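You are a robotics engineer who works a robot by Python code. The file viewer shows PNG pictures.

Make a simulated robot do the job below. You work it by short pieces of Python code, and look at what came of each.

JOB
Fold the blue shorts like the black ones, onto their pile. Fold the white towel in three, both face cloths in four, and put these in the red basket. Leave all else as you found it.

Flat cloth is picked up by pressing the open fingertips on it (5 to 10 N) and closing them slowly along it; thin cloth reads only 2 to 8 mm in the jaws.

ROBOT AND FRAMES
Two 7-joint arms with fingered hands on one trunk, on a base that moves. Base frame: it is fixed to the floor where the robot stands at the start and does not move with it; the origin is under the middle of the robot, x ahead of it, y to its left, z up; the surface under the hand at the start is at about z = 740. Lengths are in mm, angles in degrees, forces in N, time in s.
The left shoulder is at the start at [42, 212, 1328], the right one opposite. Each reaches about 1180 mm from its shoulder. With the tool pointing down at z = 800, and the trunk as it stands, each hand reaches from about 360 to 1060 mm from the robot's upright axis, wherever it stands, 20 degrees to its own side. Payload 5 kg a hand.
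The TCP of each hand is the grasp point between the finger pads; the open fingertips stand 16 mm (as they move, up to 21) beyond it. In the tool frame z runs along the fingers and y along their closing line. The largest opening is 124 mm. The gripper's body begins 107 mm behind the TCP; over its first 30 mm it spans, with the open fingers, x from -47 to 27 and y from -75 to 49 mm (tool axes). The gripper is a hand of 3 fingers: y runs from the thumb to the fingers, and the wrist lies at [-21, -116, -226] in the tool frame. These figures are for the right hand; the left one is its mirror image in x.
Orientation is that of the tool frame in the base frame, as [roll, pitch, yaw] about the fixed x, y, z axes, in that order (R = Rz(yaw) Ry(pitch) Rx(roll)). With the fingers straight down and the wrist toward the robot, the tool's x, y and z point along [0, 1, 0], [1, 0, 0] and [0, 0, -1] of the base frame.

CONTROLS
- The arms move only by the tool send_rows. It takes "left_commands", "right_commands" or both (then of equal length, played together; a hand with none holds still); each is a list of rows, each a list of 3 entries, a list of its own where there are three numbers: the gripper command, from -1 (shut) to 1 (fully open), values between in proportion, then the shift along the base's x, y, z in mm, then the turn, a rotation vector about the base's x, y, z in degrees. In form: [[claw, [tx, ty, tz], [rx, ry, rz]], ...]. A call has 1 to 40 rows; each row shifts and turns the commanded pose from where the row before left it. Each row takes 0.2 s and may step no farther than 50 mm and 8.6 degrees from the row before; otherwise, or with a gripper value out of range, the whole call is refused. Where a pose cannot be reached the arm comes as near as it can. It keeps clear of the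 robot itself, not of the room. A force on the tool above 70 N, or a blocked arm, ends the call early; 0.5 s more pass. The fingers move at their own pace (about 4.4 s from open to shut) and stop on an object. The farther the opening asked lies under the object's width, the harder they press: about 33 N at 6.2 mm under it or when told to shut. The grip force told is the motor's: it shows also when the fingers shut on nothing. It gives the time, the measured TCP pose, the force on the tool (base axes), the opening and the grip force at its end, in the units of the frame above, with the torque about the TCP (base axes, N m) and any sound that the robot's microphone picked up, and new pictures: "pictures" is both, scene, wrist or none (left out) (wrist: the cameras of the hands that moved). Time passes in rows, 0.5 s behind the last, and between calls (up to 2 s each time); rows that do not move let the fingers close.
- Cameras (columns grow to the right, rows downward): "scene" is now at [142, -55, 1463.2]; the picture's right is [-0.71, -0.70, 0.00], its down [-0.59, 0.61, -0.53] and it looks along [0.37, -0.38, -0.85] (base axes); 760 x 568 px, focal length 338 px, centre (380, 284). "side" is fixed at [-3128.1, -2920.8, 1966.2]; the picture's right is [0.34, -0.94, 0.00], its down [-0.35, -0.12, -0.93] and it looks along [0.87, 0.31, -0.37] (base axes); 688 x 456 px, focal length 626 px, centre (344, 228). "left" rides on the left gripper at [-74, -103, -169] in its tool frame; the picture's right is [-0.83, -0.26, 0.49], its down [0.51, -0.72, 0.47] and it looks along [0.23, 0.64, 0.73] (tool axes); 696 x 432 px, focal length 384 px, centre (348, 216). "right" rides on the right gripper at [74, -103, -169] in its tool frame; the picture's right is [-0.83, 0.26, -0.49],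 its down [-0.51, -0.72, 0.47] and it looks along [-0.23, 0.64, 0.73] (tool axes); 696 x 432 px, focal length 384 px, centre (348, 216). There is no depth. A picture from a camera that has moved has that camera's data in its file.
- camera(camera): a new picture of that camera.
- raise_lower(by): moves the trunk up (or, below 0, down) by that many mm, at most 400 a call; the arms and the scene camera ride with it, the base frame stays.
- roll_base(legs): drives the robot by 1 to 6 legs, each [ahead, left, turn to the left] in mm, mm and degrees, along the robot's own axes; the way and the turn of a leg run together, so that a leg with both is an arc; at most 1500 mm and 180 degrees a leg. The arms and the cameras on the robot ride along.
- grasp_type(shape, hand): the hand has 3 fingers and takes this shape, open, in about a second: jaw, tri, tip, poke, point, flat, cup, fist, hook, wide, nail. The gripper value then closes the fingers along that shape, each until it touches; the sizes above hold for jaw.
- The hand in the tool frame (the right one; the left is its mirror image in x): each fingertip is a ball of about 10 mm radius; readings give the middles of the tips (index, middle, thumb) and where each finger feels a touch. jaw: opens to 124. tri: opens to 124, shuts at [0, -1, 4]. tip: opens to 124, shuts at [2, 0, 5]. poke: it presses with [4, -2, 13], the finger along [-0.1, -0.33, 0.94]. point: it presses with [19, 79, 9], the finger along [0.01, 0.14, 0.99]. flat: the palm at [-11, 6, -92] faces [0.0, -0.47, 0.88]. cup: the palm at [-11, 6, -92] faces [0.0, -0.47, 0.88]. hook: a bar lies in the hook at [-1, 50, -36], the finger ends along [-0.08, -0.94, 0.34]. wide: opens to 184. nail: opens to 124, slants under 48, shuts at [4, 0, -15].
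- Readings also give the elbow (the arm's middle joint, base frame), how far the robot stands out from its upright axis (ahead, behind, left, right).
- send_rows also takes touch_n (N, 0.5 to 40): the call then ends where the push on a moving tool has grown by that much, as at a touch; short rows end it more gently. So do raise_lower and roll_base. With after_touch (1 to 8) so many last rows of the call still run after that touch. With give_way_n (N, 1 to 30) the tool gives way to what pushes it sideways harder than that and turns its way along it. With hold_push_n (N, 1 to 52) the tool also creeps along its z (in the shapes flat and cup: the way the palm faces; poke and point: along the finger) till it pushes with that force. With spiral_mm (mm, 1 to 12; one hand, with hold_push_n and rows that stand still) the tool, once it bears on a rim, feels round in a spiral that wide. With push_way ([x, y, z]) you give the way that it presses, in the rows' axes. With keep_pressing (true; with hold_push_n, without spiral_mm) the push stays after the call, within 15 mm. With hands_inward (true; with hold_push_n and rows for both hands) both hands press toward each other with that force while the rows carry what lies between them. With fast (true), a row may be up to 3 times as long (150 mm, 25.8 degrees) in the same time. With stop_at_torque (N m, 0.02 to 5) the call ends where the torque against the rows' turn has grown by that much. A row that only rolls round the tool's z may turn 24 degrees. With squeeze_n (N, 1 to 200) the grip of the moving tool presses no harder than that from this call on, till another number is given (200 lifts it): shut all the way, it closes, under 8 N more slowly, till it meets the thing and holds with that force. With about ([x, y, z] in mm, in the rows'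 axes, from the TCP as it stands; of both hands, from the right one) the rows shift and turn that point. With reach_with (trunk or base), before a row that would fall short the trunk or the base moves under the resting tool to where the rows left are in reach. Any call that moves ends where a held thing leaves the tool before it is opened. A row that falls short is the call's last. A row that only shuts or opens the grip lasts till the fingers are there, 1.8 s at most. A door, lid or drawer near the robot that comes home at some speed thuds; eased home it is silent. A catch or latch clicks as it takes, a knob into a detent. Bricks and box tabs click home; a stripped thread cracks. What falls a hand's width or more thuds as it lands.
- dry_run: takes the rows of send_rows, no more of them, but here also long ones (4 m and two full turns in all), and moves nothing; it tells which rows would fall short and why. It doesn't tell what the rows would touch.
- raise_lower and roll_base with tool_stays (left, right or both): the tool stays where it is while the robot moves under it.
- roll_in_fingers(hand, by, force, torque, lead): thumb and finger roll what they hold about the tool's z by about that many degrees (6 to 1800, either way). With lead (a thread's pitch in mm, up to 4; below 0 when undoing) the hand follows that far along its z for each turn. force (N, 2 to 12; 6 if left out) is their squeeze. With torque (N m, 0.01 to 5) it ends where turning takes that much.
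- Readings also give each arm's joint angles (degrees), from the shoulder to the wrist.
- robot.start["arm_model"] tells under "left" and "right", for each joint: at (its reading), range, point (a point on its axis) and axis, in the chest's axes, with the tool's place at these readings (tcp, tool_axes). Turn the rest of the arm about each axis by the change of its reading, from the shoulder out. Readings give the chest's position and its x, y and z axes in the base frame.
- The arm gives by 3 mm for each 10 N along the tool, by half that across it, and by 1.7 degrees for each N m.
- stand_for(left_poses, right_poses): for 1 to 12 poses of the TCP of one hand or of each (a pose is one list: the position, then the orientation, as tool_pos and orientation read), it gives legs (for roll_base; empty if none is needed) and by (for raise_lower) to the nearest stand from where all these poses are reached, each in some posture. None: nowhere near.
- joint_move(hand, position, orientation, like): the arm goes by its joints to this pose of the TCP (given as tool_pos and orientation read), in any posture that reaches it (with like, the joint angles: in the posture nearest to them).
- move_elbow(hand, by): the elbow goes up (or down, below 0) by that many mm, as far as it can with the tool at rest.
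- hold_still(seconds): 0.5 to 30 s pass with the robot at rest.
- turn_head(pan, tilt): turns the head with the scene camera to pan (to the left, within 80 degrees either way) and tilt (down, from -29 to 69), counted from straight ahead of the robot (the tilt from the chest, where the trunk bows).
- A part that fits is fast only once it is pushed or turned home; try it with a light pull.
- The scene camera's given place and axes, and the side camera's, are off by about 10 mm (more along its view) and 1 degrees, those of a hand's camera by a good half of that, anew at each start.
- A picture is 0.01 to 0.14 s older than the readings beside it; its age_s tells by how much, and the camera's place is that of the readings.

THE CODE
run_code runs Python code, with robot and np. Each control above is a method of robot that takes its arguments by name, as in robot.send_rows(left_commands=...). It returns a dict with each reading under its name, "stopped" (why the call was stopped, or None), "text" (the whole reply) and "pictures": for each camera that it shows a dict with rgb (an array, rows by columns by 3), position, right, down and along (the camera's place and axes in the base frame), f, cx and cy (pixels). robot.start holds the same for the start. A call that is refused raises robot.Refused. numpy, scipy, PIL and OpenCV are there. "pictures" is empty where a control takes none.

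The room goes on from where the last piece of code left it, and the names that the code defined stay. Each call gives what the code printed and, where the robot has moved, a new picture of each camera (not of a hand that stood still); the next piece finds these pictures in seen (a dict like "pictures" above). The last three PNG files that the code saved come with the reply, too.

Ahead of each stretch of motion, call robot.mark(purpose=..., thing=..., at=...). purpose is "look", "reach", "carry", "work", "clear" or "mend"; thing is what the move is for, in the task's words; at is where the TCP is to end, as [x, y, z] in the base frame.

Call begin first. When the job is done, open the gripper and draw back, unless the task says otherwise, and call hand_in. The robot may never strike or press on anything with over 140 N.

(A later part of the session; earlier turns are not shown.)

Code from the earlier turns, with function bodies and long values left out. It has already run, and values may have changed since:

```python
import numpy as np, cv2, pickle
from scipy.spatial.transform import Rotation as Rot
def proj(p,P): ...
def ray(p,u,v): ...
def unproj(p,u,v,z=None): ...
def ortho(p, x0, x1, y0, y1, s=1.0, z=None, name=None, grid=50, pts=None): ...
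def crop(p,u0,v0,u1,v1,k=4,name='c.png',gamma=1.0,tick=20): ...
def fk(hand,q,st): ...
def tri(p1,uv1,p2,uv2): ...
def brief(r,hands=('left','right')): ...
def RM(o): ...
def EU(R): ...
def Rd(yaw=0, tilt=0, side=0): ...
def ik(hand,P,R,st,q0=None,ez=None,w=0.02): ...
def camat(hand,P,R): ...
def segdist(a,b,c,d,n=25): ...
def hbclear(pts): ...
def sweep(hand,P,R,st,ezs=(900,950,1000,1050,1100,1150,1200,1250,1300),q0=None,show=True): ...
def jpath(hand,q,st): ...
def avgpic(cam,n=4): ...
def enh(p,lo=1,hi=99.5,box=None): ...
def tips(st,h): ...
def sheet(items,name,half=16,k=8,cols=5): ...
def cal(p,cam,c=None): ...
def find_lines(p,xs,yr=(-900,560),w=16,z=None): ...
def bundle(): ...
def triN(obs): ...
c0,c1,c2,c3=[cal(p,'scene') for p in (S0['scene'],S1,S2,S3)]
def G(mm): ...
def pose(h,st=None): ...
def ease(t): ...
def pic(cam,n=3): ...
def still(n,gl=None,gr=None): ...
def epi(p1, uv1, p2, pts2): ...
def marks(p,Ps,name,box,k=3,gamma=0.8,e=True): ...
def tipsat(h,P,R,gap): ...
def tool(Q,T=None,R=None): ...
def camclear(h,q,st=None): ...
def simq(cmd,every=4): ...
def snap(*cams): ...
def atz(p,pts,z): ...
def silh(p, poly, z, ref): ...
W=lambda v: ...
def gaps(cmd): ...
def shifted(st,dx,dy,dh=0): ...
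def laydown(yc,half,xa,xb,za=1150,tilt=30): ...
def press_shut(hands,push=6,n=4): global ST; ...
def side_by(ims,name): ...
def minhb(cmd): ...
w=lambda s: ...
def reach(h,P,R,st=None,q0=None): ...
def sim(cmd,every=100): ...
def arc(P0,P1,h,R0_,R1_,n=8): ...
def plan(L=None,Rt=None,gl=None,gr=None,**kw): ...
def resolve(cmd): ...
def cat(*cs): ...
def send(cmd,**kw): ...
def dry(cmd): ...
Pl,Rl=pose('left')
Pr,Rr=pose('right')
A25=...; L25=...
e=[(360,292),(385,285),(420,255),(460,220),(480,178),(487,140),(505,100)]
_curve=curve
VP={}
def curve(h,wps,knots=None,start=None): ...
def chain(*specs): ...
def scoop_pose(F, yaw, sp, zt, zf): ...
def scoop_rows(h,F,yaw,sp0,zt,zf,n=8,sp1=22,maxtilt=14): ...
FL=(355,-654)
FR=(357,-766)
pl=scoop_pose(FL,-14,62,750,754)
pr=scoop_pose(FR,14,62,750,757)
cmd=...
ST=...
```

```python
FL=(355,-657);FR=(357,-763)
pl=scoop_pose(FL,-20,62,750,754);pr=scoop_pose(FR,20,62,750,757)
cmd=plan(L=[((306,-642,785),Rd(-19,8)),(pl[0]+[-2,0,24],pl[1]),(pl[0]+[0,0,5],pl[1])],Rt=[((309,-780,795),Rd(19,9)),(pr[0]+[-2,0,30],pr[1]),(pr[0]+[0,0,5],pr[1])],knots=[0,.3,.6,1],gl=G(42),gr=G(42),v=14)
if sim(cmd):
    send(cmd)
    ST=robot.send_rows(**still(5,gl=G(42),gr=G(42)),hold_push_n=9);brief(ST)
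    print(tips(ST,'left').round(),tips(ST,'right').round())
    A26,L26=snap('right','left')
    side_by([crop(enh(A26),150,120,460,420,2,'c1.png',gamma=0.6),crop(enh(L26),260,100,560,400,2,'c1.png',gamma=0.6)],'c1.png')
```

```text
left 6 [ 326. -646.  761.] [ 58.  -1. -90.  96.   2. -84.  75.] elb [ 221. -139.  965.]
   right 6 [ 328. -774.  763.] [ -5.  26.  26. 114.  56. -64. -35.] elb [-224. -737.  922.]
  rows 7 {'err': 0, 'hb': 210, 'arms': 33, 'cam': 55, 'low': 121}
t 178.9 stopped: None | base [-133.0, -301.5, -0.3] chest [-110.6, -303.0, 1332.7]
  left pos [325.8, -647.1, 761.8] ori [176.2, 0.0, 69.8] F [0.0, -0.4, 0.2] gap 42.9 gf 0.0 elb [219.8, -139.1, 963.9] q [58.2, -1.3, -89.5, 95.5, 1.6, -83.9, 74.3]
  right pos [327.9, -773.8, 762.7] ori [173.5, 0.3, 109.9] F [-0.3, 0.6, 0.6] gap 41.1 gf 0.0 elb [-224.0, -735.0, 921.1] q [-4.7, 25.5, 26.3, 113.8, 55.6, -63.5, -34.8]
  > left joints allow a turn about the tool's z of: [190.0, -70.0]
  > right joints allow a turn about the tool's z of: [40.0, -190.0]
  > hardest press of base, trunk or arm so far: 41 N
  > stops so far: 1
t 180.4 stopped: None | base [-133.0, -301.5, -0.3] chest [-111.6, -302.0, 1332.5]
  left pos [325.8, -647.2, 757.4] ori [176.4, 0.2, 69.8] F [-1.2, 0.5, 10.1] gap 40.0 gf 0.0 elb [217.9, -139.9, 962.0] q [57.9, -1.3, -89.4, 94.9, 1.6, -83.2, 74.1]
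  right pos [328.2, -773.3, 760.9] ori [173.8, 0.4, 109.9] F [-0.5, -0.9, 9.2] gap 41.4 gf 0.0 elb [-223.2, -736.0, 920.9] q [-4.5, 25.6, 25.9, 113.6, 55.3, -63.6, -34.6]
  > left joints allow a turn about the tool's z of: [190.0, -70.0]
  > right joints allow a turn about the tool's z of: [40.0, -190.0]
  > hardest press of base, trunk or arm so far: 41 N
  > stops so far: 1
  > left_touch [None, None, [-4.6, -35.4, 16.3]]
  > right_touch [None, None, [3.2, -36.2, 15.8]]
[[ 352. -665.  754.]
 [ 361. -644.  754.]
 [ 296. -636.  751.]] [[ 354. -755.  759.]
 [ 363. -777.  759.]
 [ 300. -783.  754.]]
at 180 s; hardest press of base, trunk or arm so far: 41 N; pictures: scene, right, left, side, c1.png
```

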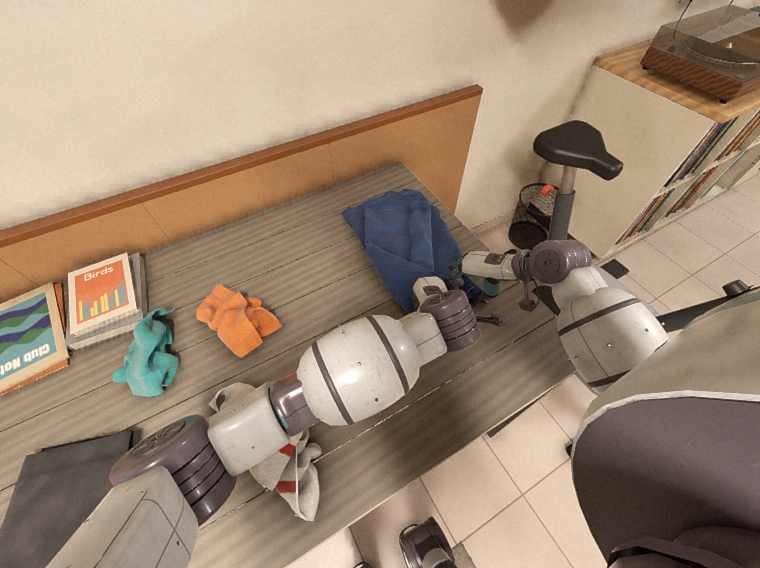

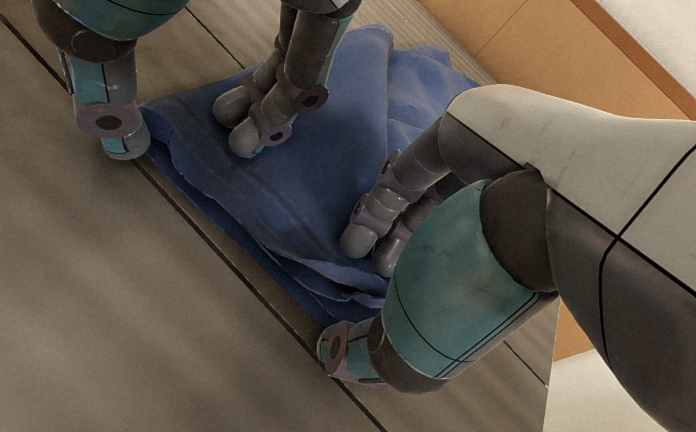

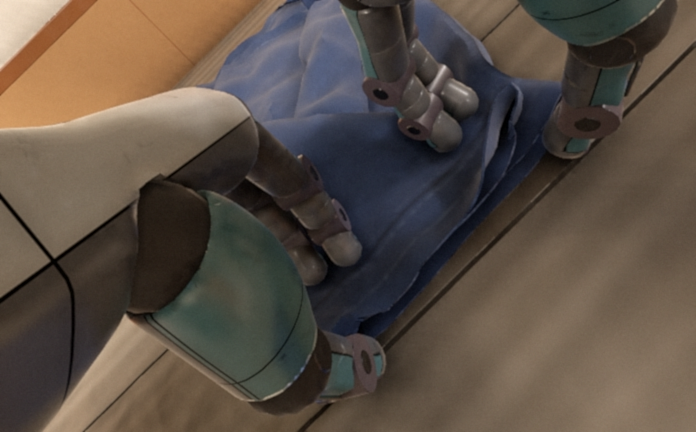

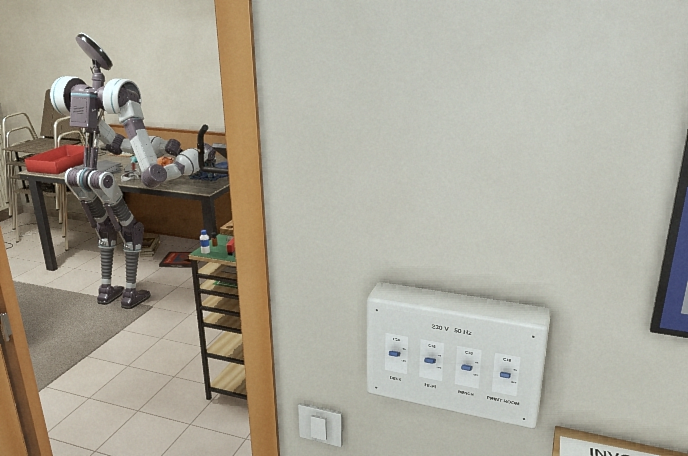

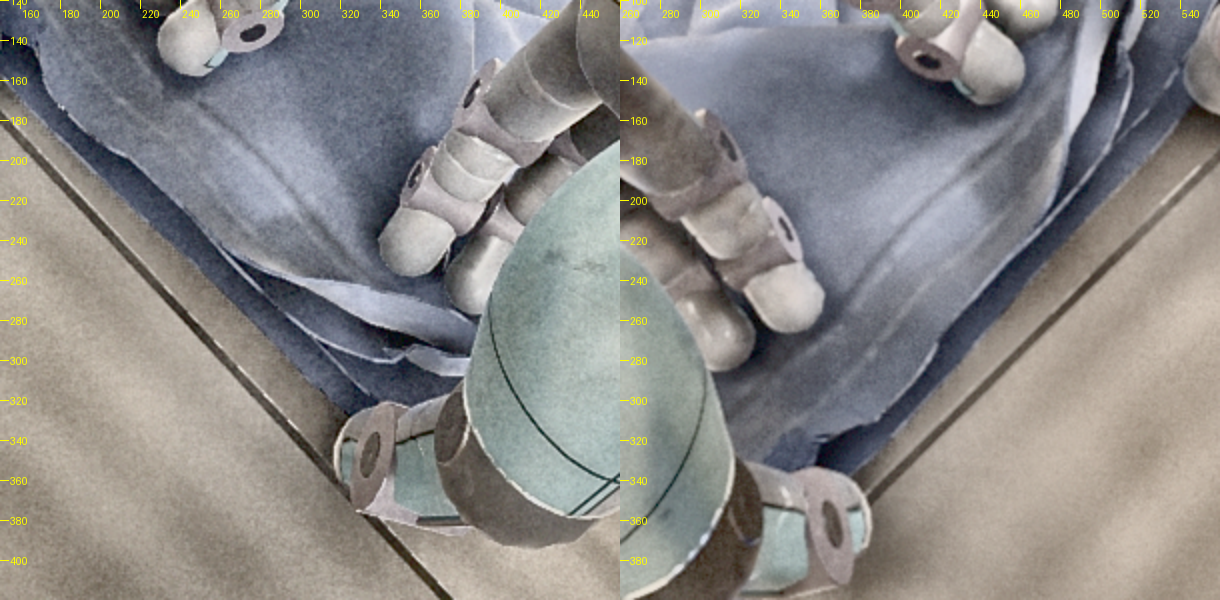

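```python
def sweep_rows(h,adv,dz,n=7,tail=4):
    P,R=pose(h);d=R[:,1].copy();d[2]=0;d/=np.linalg.norm(d)
    return [[-1,(d*adv/n+[0,0,dz/n]).round(2).tolist(),[0,0,0]]]*n+[[-1,[0,0,0],[0,0,0]]]*tail
send({'left_commands':sweep_rows('left',20,-1.3),'right_commands':sweep_rows('right',20,-2.2)})
print(ST['left_fingertips'],ST['right_fingertips'])
A26,L26=snap('right','left')
side_by([crop(enh(A26),150,120,460,420,2,'c1.png',gamma=0.6),crop(enh(L26),260,100,560,400,2,'c1.png',gamma=0.6)],'c1.png')
```

```text
t 183.1 stopped: None | base [-133.0, -301.5, -0.3] chest [-111.8, -301.9, 1332.5]
  left pos [344.8, -654.9, 757.7] ori [176.0, 0.3, 69.8] F [0.6, -1.5, 10.7] gap 0.0 gf 33.3 elb [221.0, -146.0, 966.0] q [58.4, -2.2, -88.3, 92.3, 2.0, -81.4, 73.2]
  right pos [347.1, -765.0, 760.2] ori [173.2, 0.4, 109.8] F [-1.2, 1.6, 11.1] gap 0.0 gf 33.1 elb [-206.9, -734.9, 915.9] q [-2.3, 25.6, 24.2, 112.5, 54.1, -63.2, -33.8]
  > left joints allow a turn about the tool's z of: [180.0, -70.0]
  > right joints allow a turn about the tool's z of: [40.0, -190.0]
  > hardest press of base, trunk or arm so far: 41 N
  > stops so far: 1
[[-8.6, 3.8, 5.3], [14.3, 3.8, 3.1], [-1.8, -16.2, 2.9]] [[8.0, 4.1, 4.6], [-15.1, 3.8, 4.1], [-0.4, -17.1, 3.0]]
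at 183 s; hardest press of base, trunk or arm so far: 41 N; pictures: scene, right, left, side, c1.png
```

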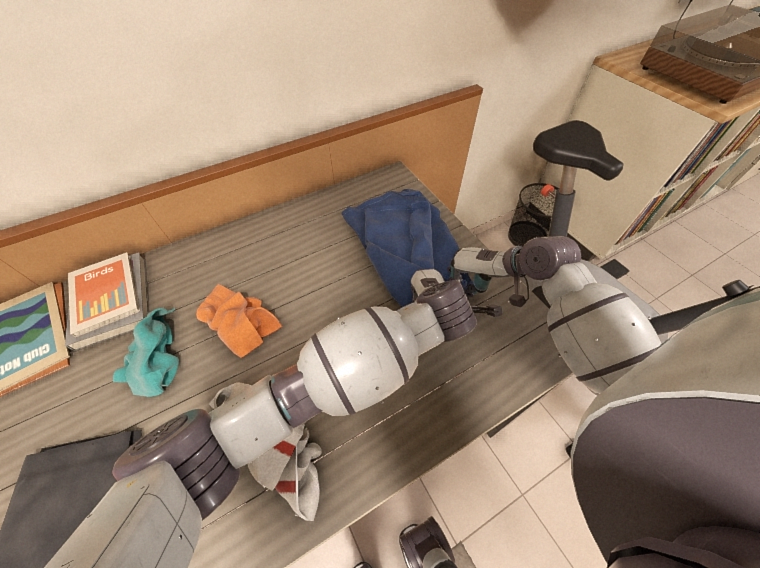

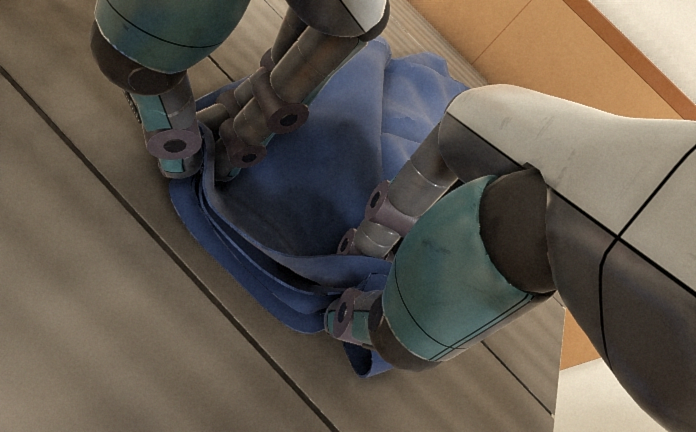

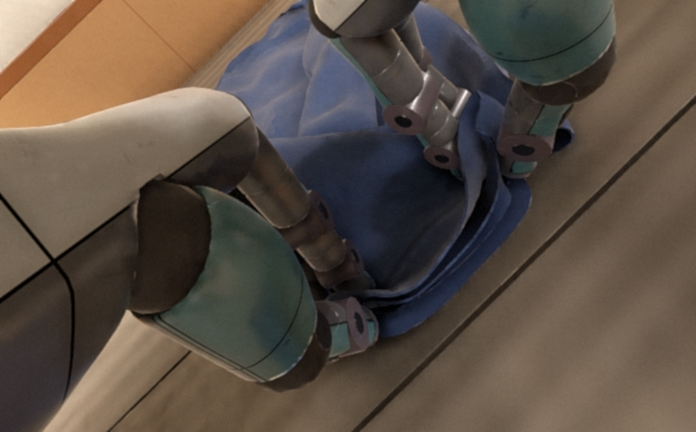

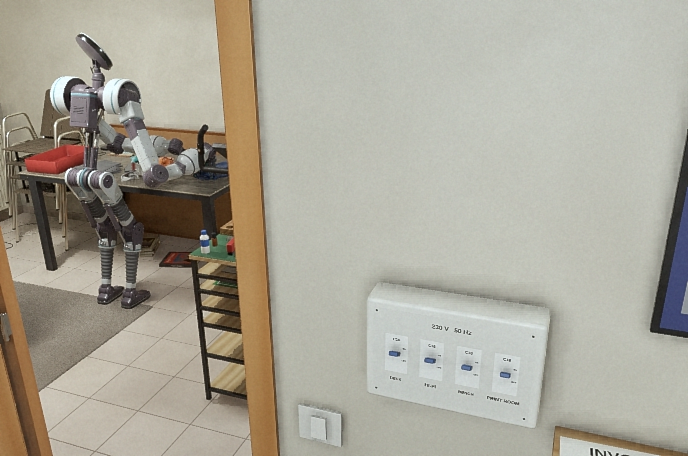

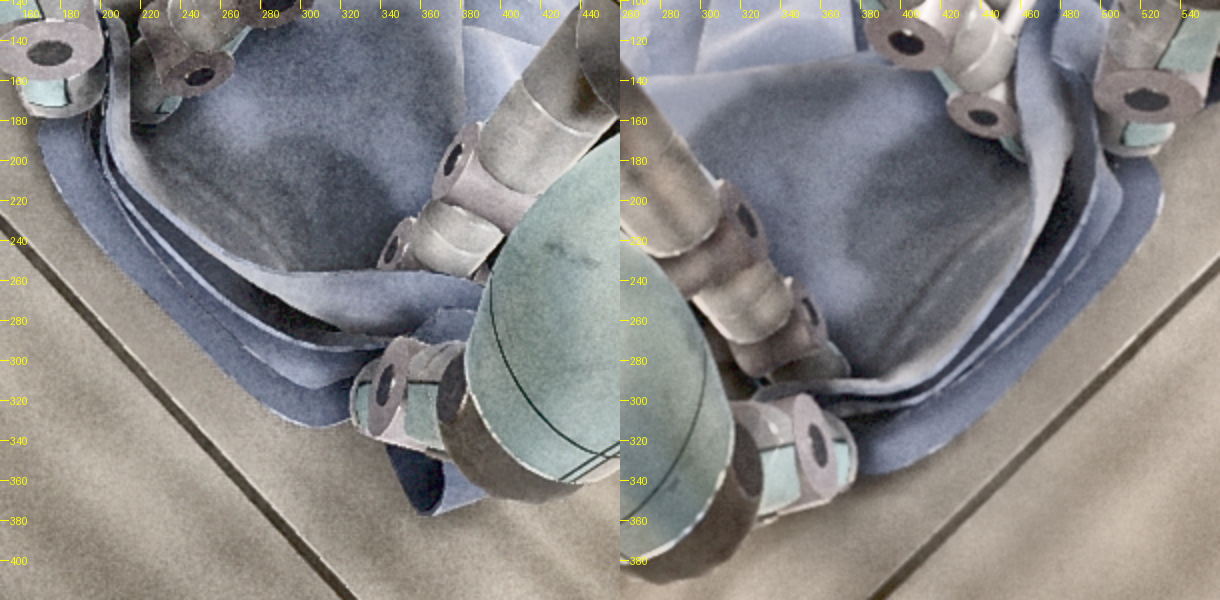

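```python
robot.mark(purpose='carry',thing='blue shorts',at=[365,-655,815])
Pl,Rl=pose('left');Pr,Rr=pose('right')
send(plan(L=[(Pl+[15,0,60],Rd(-20,10))],Rt=[(Pr+[14,0,58],Rd(20,10))],v=20))
A24,L24=snap('right','left')
side_by([crop(enh(A24),130,100,480,432,2,'c1.png',gamma=0.6),crop(enh(L24),260,80,600,412,2,'c1.png',gamma=0.6)],'c1.png')
```

```text
t 184.8 stopped: None | base [-133.0, -301.5, -0.3] chest [-109.9, -303.0, 1332.1]
  left pos [360.3, -653.9, 812.4] ori [170.7, -0.4, 70.1] F [0.0, -0.7, -0.6] gap 0.0 gf 32.8 elb [239.0, -143.0, 980.9] q [61.3, -1.7, -88.0, 97.4, -0.7, -85.2, 73.6]
  right pos [360.9, -766.0, 812.4] ori [170.4, -0.4, 110.1] F [0.2, 0.9, -0.7] gap 0.0 gf 33.1 elb [-197.0, -748.8, 920.0] q [-1.1, 27.3, 26.4, 115.8, 57.2, -65.6, -31.1]
  > left joints allow a turn about the tool's z of: [200.0, -70.0]
  > right joints allow a turn about the tool's z of: [40.0, -190.0]
  > hardest press of base, trunk or arm so far: 41 N
  > stops so far: 1
at 185 s; hardest press of base, trunk or arm so far: 41 N; pictures: scene, right, left, side, c1.png
```

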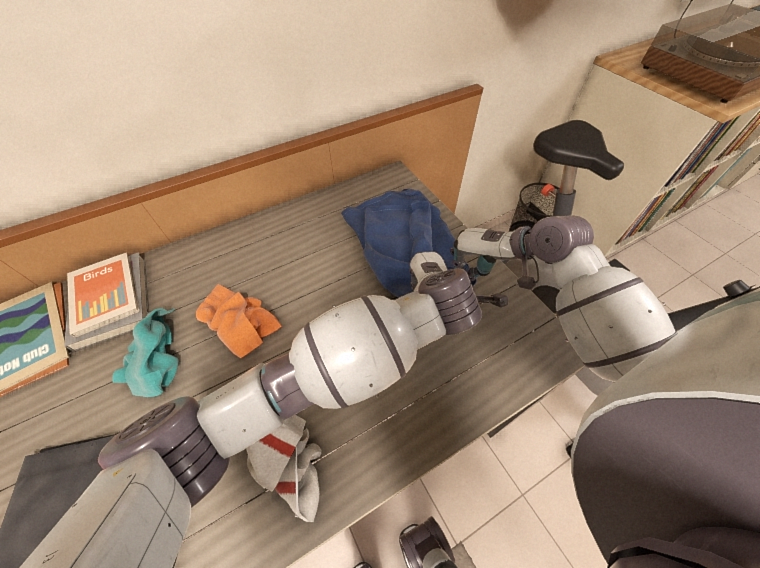

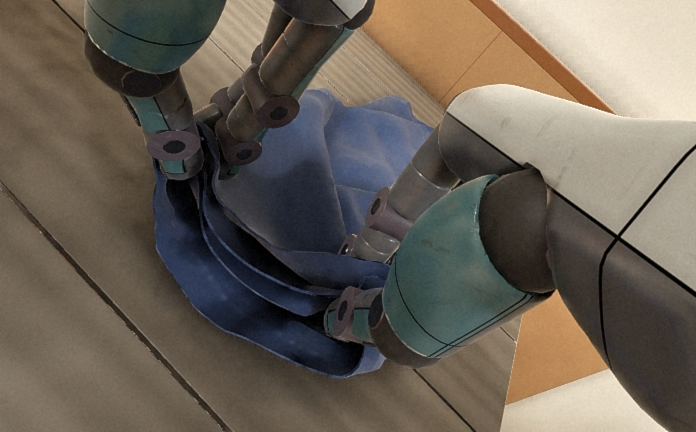

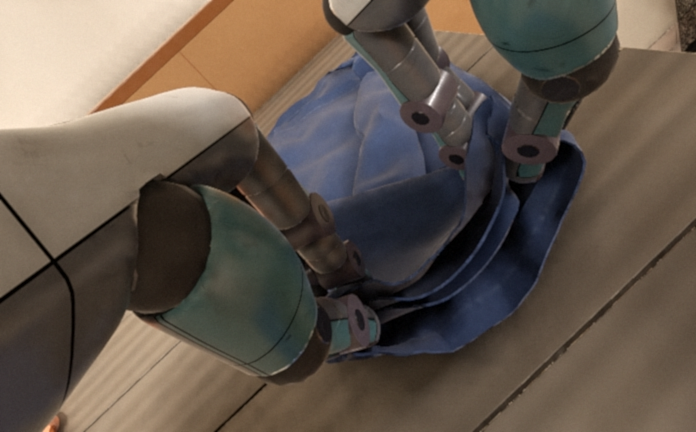

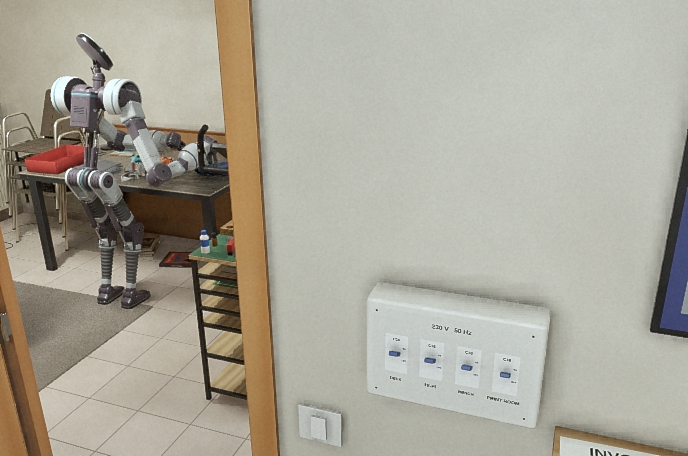

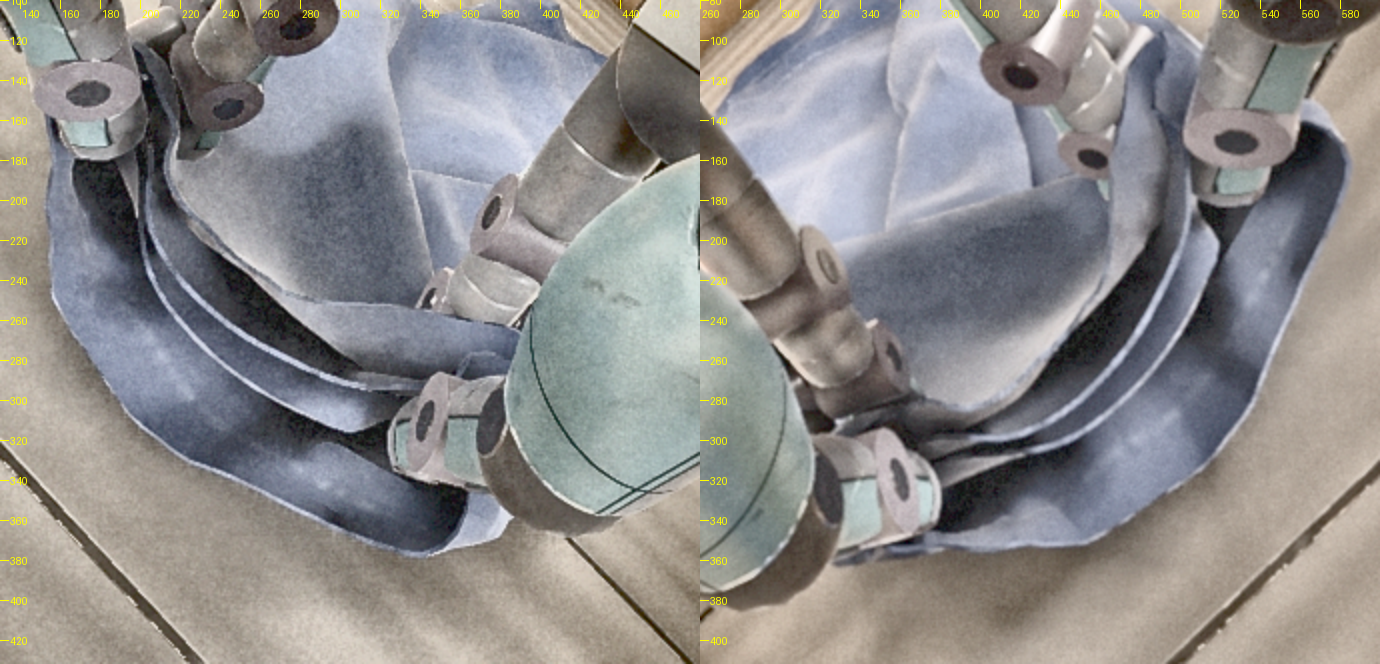

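```python
robot.mark(purpose='carry',thing='blue shorts',at=[600,-560,1235])
Pl,Rl=pose('left');Pr,Rr=pose('right')
d=np.array([0.,113,0])
cmd=plan(L=[((520,-650,1010),Rd(-20,20)),((600,-600,1235),Rd(-20,30))],Rt=[(np.array((520,-650,1010))-d,Rd(20,20)),(np.array((600,-600,1235))-d,Rd(20,30))],knots=[0,.52,1],v=34,tail=3)
if sim(cmd):
    send(cmd)
    S27,=snap('scene');crop(enh(S27),250,20,480,290,3,'c1.png',gamma=0.7)
for nm,obs in (('near right',[(c0,(360.5,537.5)),(c1,(387.7,482.5))]),('far right',[(c0,(264,416)),(c1,(418.3,338.3)),(c2,(84,421))]),('leg',[(c0,(323,424)),(c1,(443.5,390.5))])):
    print(nm,triN(obs))
for nm,p,uv in (('near left',c1,(274.5,398)),('far left',c0,(166,468)),('far right',c1,(418.3,338.3)),('near right',c1,(387.7,482.5)),('leg',c1,(443.5,390.5)),('leg2',c1,(450,405)),('notch',c1,(410,371))):
    print(nm,[unproj(p,*uv,z).round().tolist() for z in (750,765)])
```

```text
left 23 [ 600. -600. 1235.] [ 89.   2. -65.  99.  14. -83.  58.] elb [ 369. -106. 1188.]
   right 23 [ 600. -713. 1235.] [ 49.  38.  12. 111.  57. -78.  -7.] elb [ 130. -817. 1026.]
  rows 24 {'err': 0, 'hb': 208, 'arms': 26, 'cam': 55, 'low': 122}
t 189.8 stopped: None | base [-133.0, -301.5, -0.3] chest [-110.1, -303.4, 1332.8]
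  left pos [600.1, -600.4, 1234.1] ori [149.7, -0.1, 70.1] F [0.1, -0.5, -0.9] gap 0.0 gf 32.4 elb [368.1, -106.0, 1187.0] q [88.9, 2.3, -65.0, 99.5, 13.2, -83.0, 58.1]
  right pos [600.7, -713.6, 1234.6] ori [149.9, 0.1, 109.8] F [-0.2, 0.2, -2.0] gap 0.0 gf 33.0 elb [129.9, -815.2, 1026.2] q [48.8, 37.9, 11.7, 111.3, 57.1, -78.3, -7.4]
  > left joints allow a turn about the tool's z of: [220.0, -60.0]
  > right joints allow a turn about the tool's z of: [80.0, -180.0]
  > hardest press of base, trunk or arm so far: 41 N
  > stops so far: 1
near right (array([139.3,   9.5, 759.4]), [[-0.0, -0.0], [-0.0, 0.1]])
far right (array([414.5,   7.4, 764.1]), [[-1.0, 0.2], [0.8, 0.2], [0.1, 0.6]])
leg (array([327.7, -65. , 727.2]), [[-0.2, -0.3], [-0.1, 0.4]])
near left [[225.0, 265.0, 750.0], [224.0, 260.0, 765.0]]
far left [[475.0, 188.0, 750.0], [468.0, 183.0, 765.0]]
far right [[420.0, 9.0, 750.0], [414.0, 9.0, 765.0]]
near right [[139.0, 9.0, 750.0], [140.0, 10.0, 765.0]]
leg [[323.0, -62.0, 750.0], [320.0, -60.0, 765.0]]
leg2 [[299.0, -79.0, 750.0], [296.0, -77.0, 765.0]]
notch [[345.0, 12.0, 750.0], [342.0, 12.0, 765.0]]
at 190 s; hardest press of base, trunk or arm so far: 41 N; pictures: scene, right, left, side, c1.png
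```

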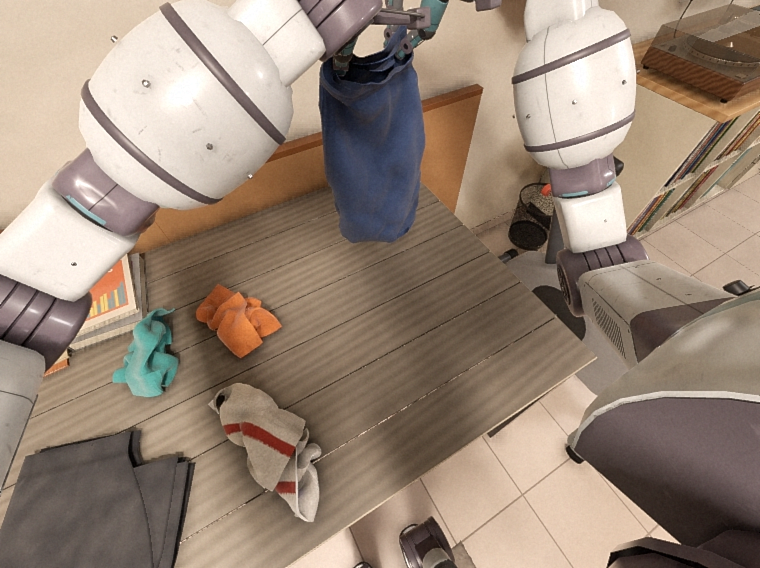

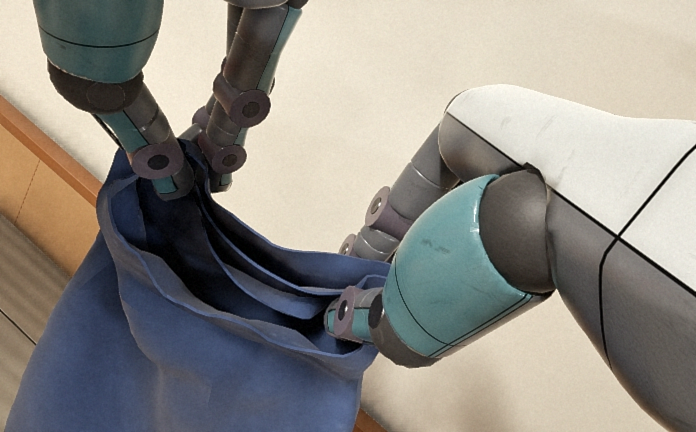

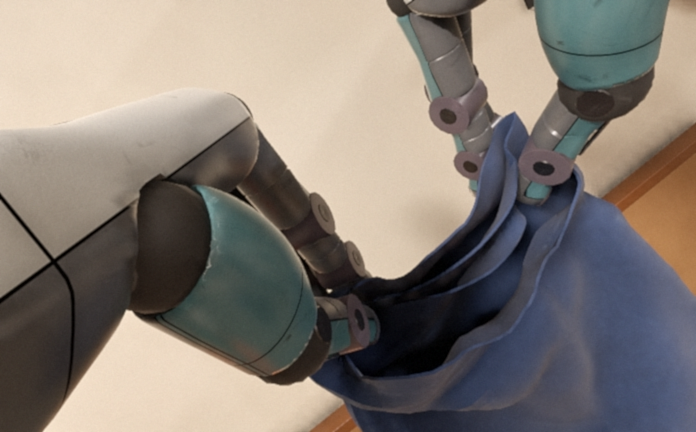

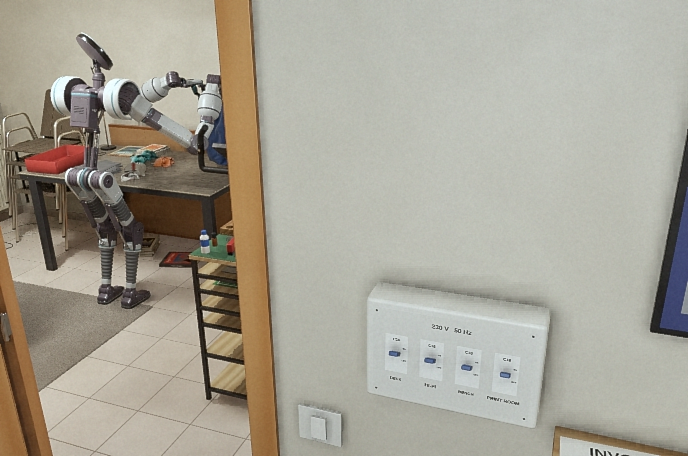

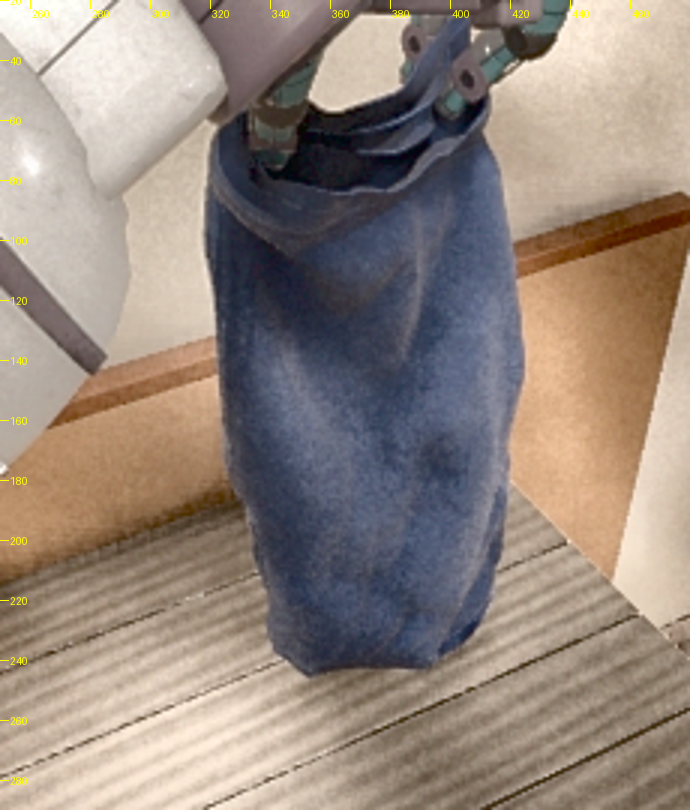

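```python
NL=np.array([224,260,0.]);U=np.array([0.954,-0.301,0]);V=np.array([-0.301,-0.954,0]);YP=-17.5
def PP(u,v,z): return NL+U*u+V*v+[0,0,z]
robot.mark(purpose='carry',thing='blue shorts',at=PP(235,24,1270).round().tolist())
Pl,Rl=pose('left');Pr,Rr=pose('right')
cmd=plan(L=[(Pl+[20,120,55],Rd(-22,30))],Rt=[(Pr+[20,112,55],Rd(18,30))],v=30)
if sim(cmd):
    send(cmd)
    ST=robot.roll_base(legs=[[-215,340,0]]);brief(ST)
    ST=robot.turn_head(pan=10,tilt=62)
```

```text
left 5 [ 620. -480. 1289.] [ 90.  14. -58. 107.  24. -81.  51.] elb [ 365.   -3. 1205.]
   right 5 [ 621. -602. 1290.] [ 60.  33.  -0. 115.  46. -84.   5.] elb [ 205. -774. 1052.]
  rows 6 {'err': 0, 'hb': 288, 'arms': 39, 'cam': 58, 'low': 229}
t 192.2 stopped: None | base [-133.1, -301.5, -0.3] chest [-109.8, -303.5, 1332.1]
  left pos [620.1, -480.8, 1289.2] ori [150.2, 0.2, 67.9] F [-0.1, -2.5, -0.5] gap 0.0 gf 32.7 elb [365.0, -1.9, 1206.3] q [90.6, 14.6, -57.7, 107.2, 24.5, -81.1, 51.1]
  right pos [620.5, -601.0, 1289.0] ori [150.0, 0.0, 108.0] F [-0.1, 2.4, -1.8] gap 0.0 gf 32.8 elb [203.1, -778.0, 1054.1] q [60.0, 33.3, -0.9, 115.4, 46.0, -83.7, 5.8]
  > left joints allow a turn about the tool's z of: [220.0, -50.0]
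  > right joints allow a turn about the tool's z of: [60.0, -200.0]
  > hardest press of base, trunk or arm so far: 41 N
  > stops so far: 1
t 196.3 stopped: None | base [-348.8, 38.9, -0.3] chest [-324.0, 38.0, 1332.3]
  left pos [406.2, -138.1, 1289.4] ori [150.2, 0.2, 68.0] F [-0.3, -2.4, -0.5] gap 0.0 gf 32.7 elb [151.1, 339.0, 1205.9] q [90.6, 14.5, -57.7, 107.1, 24.5, -81.2, 51.1]
  right pos [406.8, -258.2, 1289.7] ori [150.0, 0.1, 108.1] F [-0.2, 2.4, -1.5] gap 0.0 gf 33.1 elb [-9.7, -437.1, 1053.9] q [59.9, 33.3, -0.9, 115.4, 46.0, -83.6, 5.8]
  > hardest press of base, trunk or arm so far: 41 N
  > stops so far: 1
at 198 s; hardest press of base, trunk or arm so far: 41 N; pictures: scene, right, left, side
```

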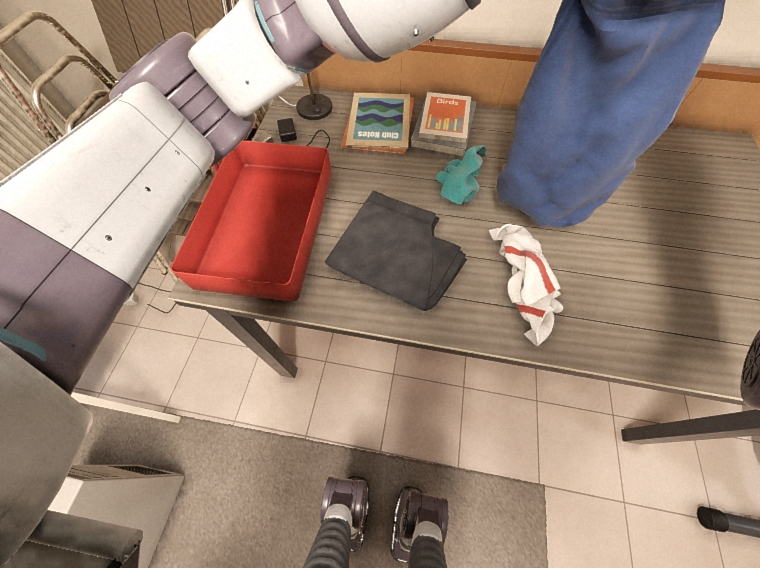

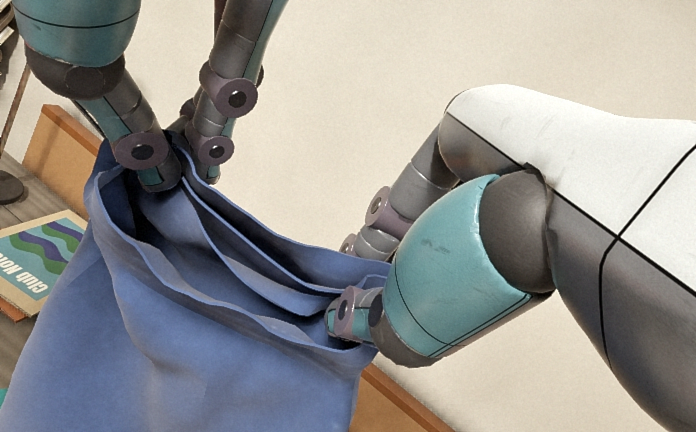

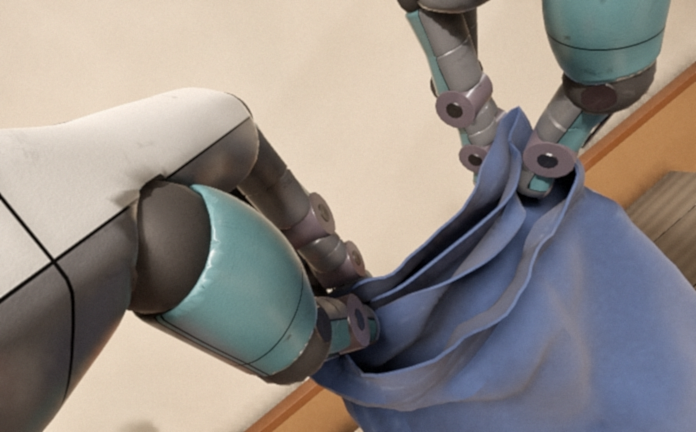

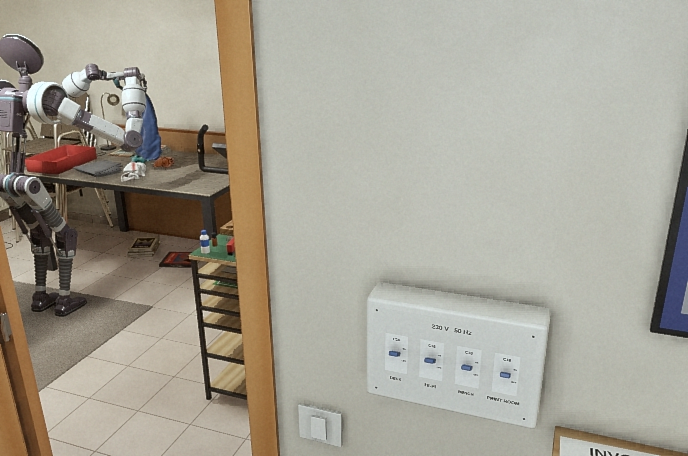

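```python
S28=pic('scene',2)
def two(path,vl=22,w=118,toe=20):
    return dict(L=[(PP(u,vl,z),Rd(YP-toe,t)) for u,z,t in path],Rt=[(PP(u,vl+w,z),Rd(YP+toe,t)) for u,z,t in path])
robot.mark(purpose='carry',thing='blue shorts',at=PP(-140,22,925).round().tolist())
cmd=chain(dict(**two([(240,1250,28)]),v=30,tail=3),dict(**two([(228,1180,26),(10,975,22),(-140,925,22)]),v=26))
if sim(cmd,10):
    send(cmd)
    S29,A29,L29=snap('scene','right','left')
    ortho(S29,-50,520,-150,350,1.6,z=770,name='o.png',pts=[PP(0,0,0),PP(0,264,0),PP(256,0,0),PP(256,183,0),PP(190,277,0)])
```

```text
left 9 [ 435.   82. 1261.] [ 83.  40. -48. 111.  51. -61.  28.] elb [  55.  537. 1190.]
   right 9 [ 410.  -33. 1261.] [ 66.  16. -25. 120.  12. -94.  27.] elb [  63. -292. 1042.]
   left 19 [ 446.  167. 1243.] [ 81.  48. -45. 107.  65. -53.  13.] elb [   9.  588. 1194.]
   right 19 [ 410.   54. 1243.] [ 68.   8. -34. 116.   1. -98.  33.] elb [  80. -226. 1044.]
   left 29 [ 372.  190. 1081.] [ 64.  57. -47. 117.  56. -44.  17.] elb [ -80.  633. 1147.]
   right 29 [ 337.   78. 1081.] [ 52.  12. -41. 123.  -8. -93.  40.] elb [ -18. -248.  949.]
   left 39 [178. 252. 952.] [ 32.  78. -42. 134.  30. -26.  38.] elb [-247.  711. 1211.]
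   right 39 [142. 139. 952.] [ 34.  12. -60. 133. -30. -96.  50.] elb [-158. -244.  875.]
   left 47 [ 84. 281. 925.] [ 10.  91. -36. 140. -20. -19.  85.] elb [-276.  728. 1313.]
   right 47 [ 48. 169. 925.] [ 27.  11. -71. 134. -43. -99.  53.] elb [-215. -231.  858.]
  rows 48 {'err': 0, 'hb': 564, 'arms': 40, 'cam': 57, 'low': 60}
t 210.8 stopped: None | base [-348.8, 38.9, -0.3] chest [-323.7, 37.6, 1332.4]
  left pos [82.6, 281.4, 924.8] ori [158.0, 0.2, 52.5] F [0.0, -0.2, -0.3] gap 0.0 gf 33.0 elb [-276.0, 728.0, 1315.1] q [5.7, 91.7, -32.2, 140.4, -20.9, -19.3, 85.9]
  right pos [47.1, 168.5, 926.4] ori [158.1, 0.2, 92.5] F [0.4, 0.2, -0.9] gap 0.0 gf 33.2 elb [-200.1, -234.8, 862.0] q [29.2, 11.4, -72.7, 134.6, -41.6, -100.9, 54.4]
  > left joints allow a turn about the tool's z of: [220.0, -10.0]
  > right joints allow a turn about the tool's z of: [50.0, -330.0]
  > hardest press of base, trunk or arm so far: 41 N
  > stops so far: 1
at 211 s; hardest press of base, trunk or arm so far: 41 N; pictures: scene, right, left, side, o.png
```

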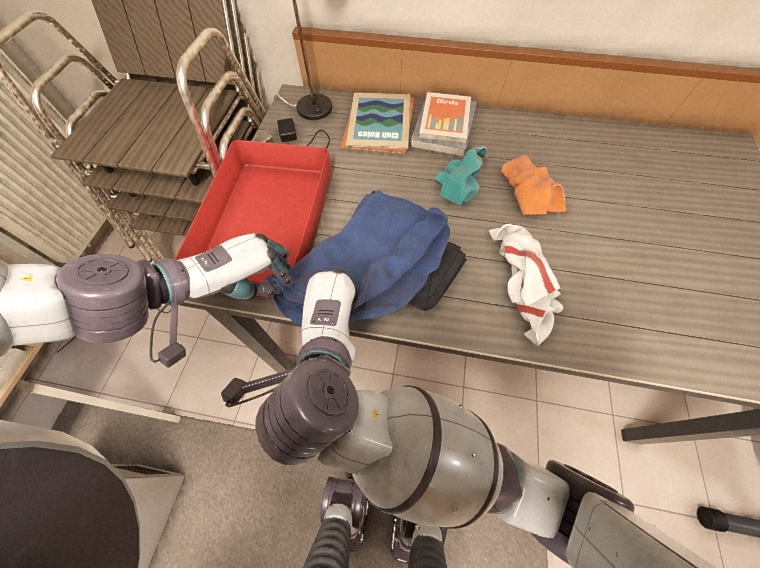

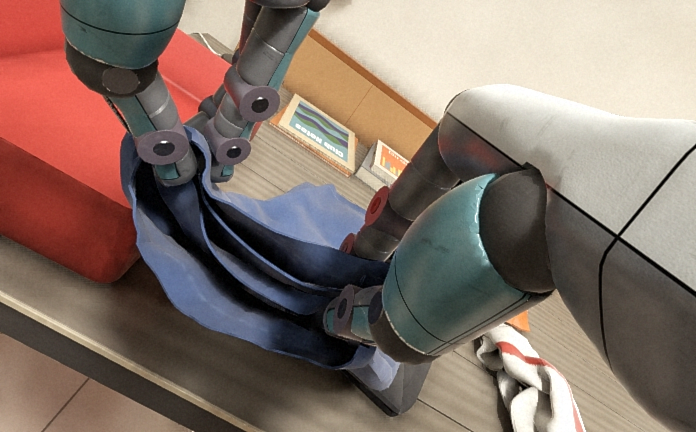

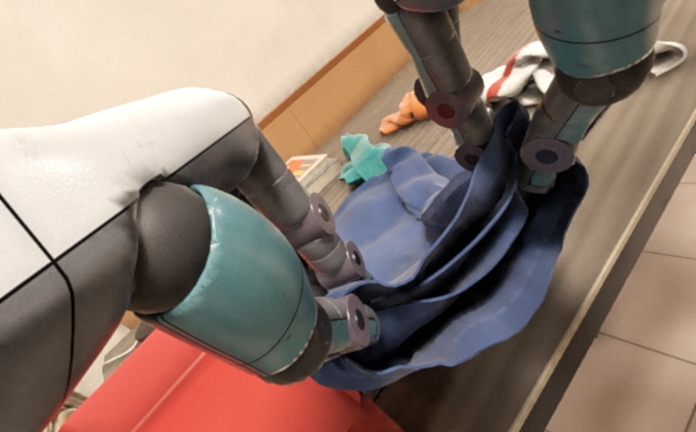

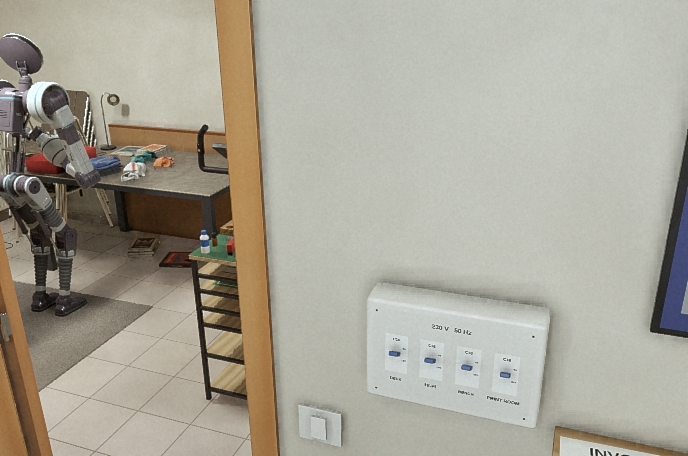

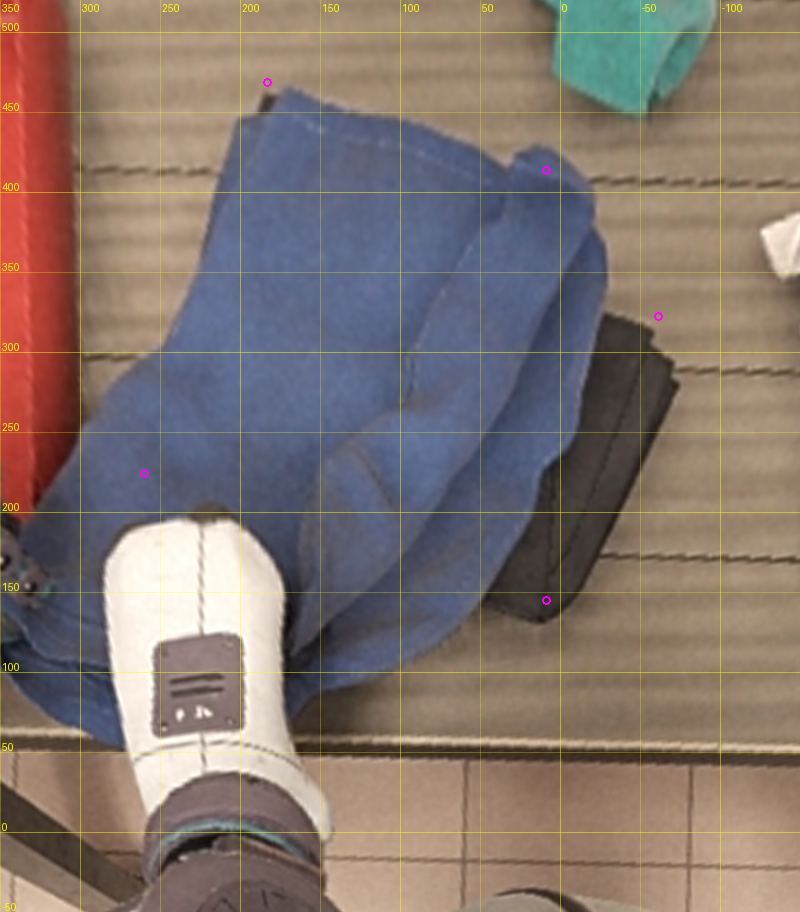

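```python
print('basket far right rim',triN([(c1,(294,245)),(S28,(329,148))]),'near right rim',triN([(c1,(220,446)),(S28,(291,284))]))
for uv in [(291,284),(329,148),(239,141),(171,268)]: print(uv,unproj(S28,*uv,832).round())
print(unproj(S28,297,299,740).round())
cmd=plan(L=[(PP(-158,60,800),Rd(YP-20,22))],Rt=[(PP(-163,172,768),Rd(YP+16,22))],v=24)
print(gaps(cmd));sim(cmd);dry(cmd)
crop(enh(S29),270,180,480,340,5,'c1.png',gamma=0.7,tick=10)
```

```text
basket far right rim (array([532.9, 317.9, 835.5]), [[1.4, 0.8], [-1.1, -0.7]]) near right rim (array([123.1, 301. , 822.5]), [[-0.7, -0.2], [0.5, 0.2]])
(291, 284) [119. 299. 832.]
(329, 148) [535. 316. 832.]
(239, 141) [524. 565. 832.]
(171, 268) [116. 566. 832.]
[127. 309. 740.]
[118. 118. 117. 117. 116. 116. 116. 116. 117. 117.]
   left 9 [ 55. 250. 800.] [  4.  74. -40. 132. -25. -19.  73.] elb [-314.  703. 1170.]
   right 9 [ 17. 145. 768.] [ 22.  19. -77. 122. -49. -89.  74.] elb [-263. -301.  865.]
  rows 10 {'err': 0, 'hb': 722, 'arms': 37, 'cam': 71, 'low': 64}
10 rows: every row is in reach
at 211 s; hardest press of base, trunk or arm so far: 41 N; pictures: scene, side, c1.png
```

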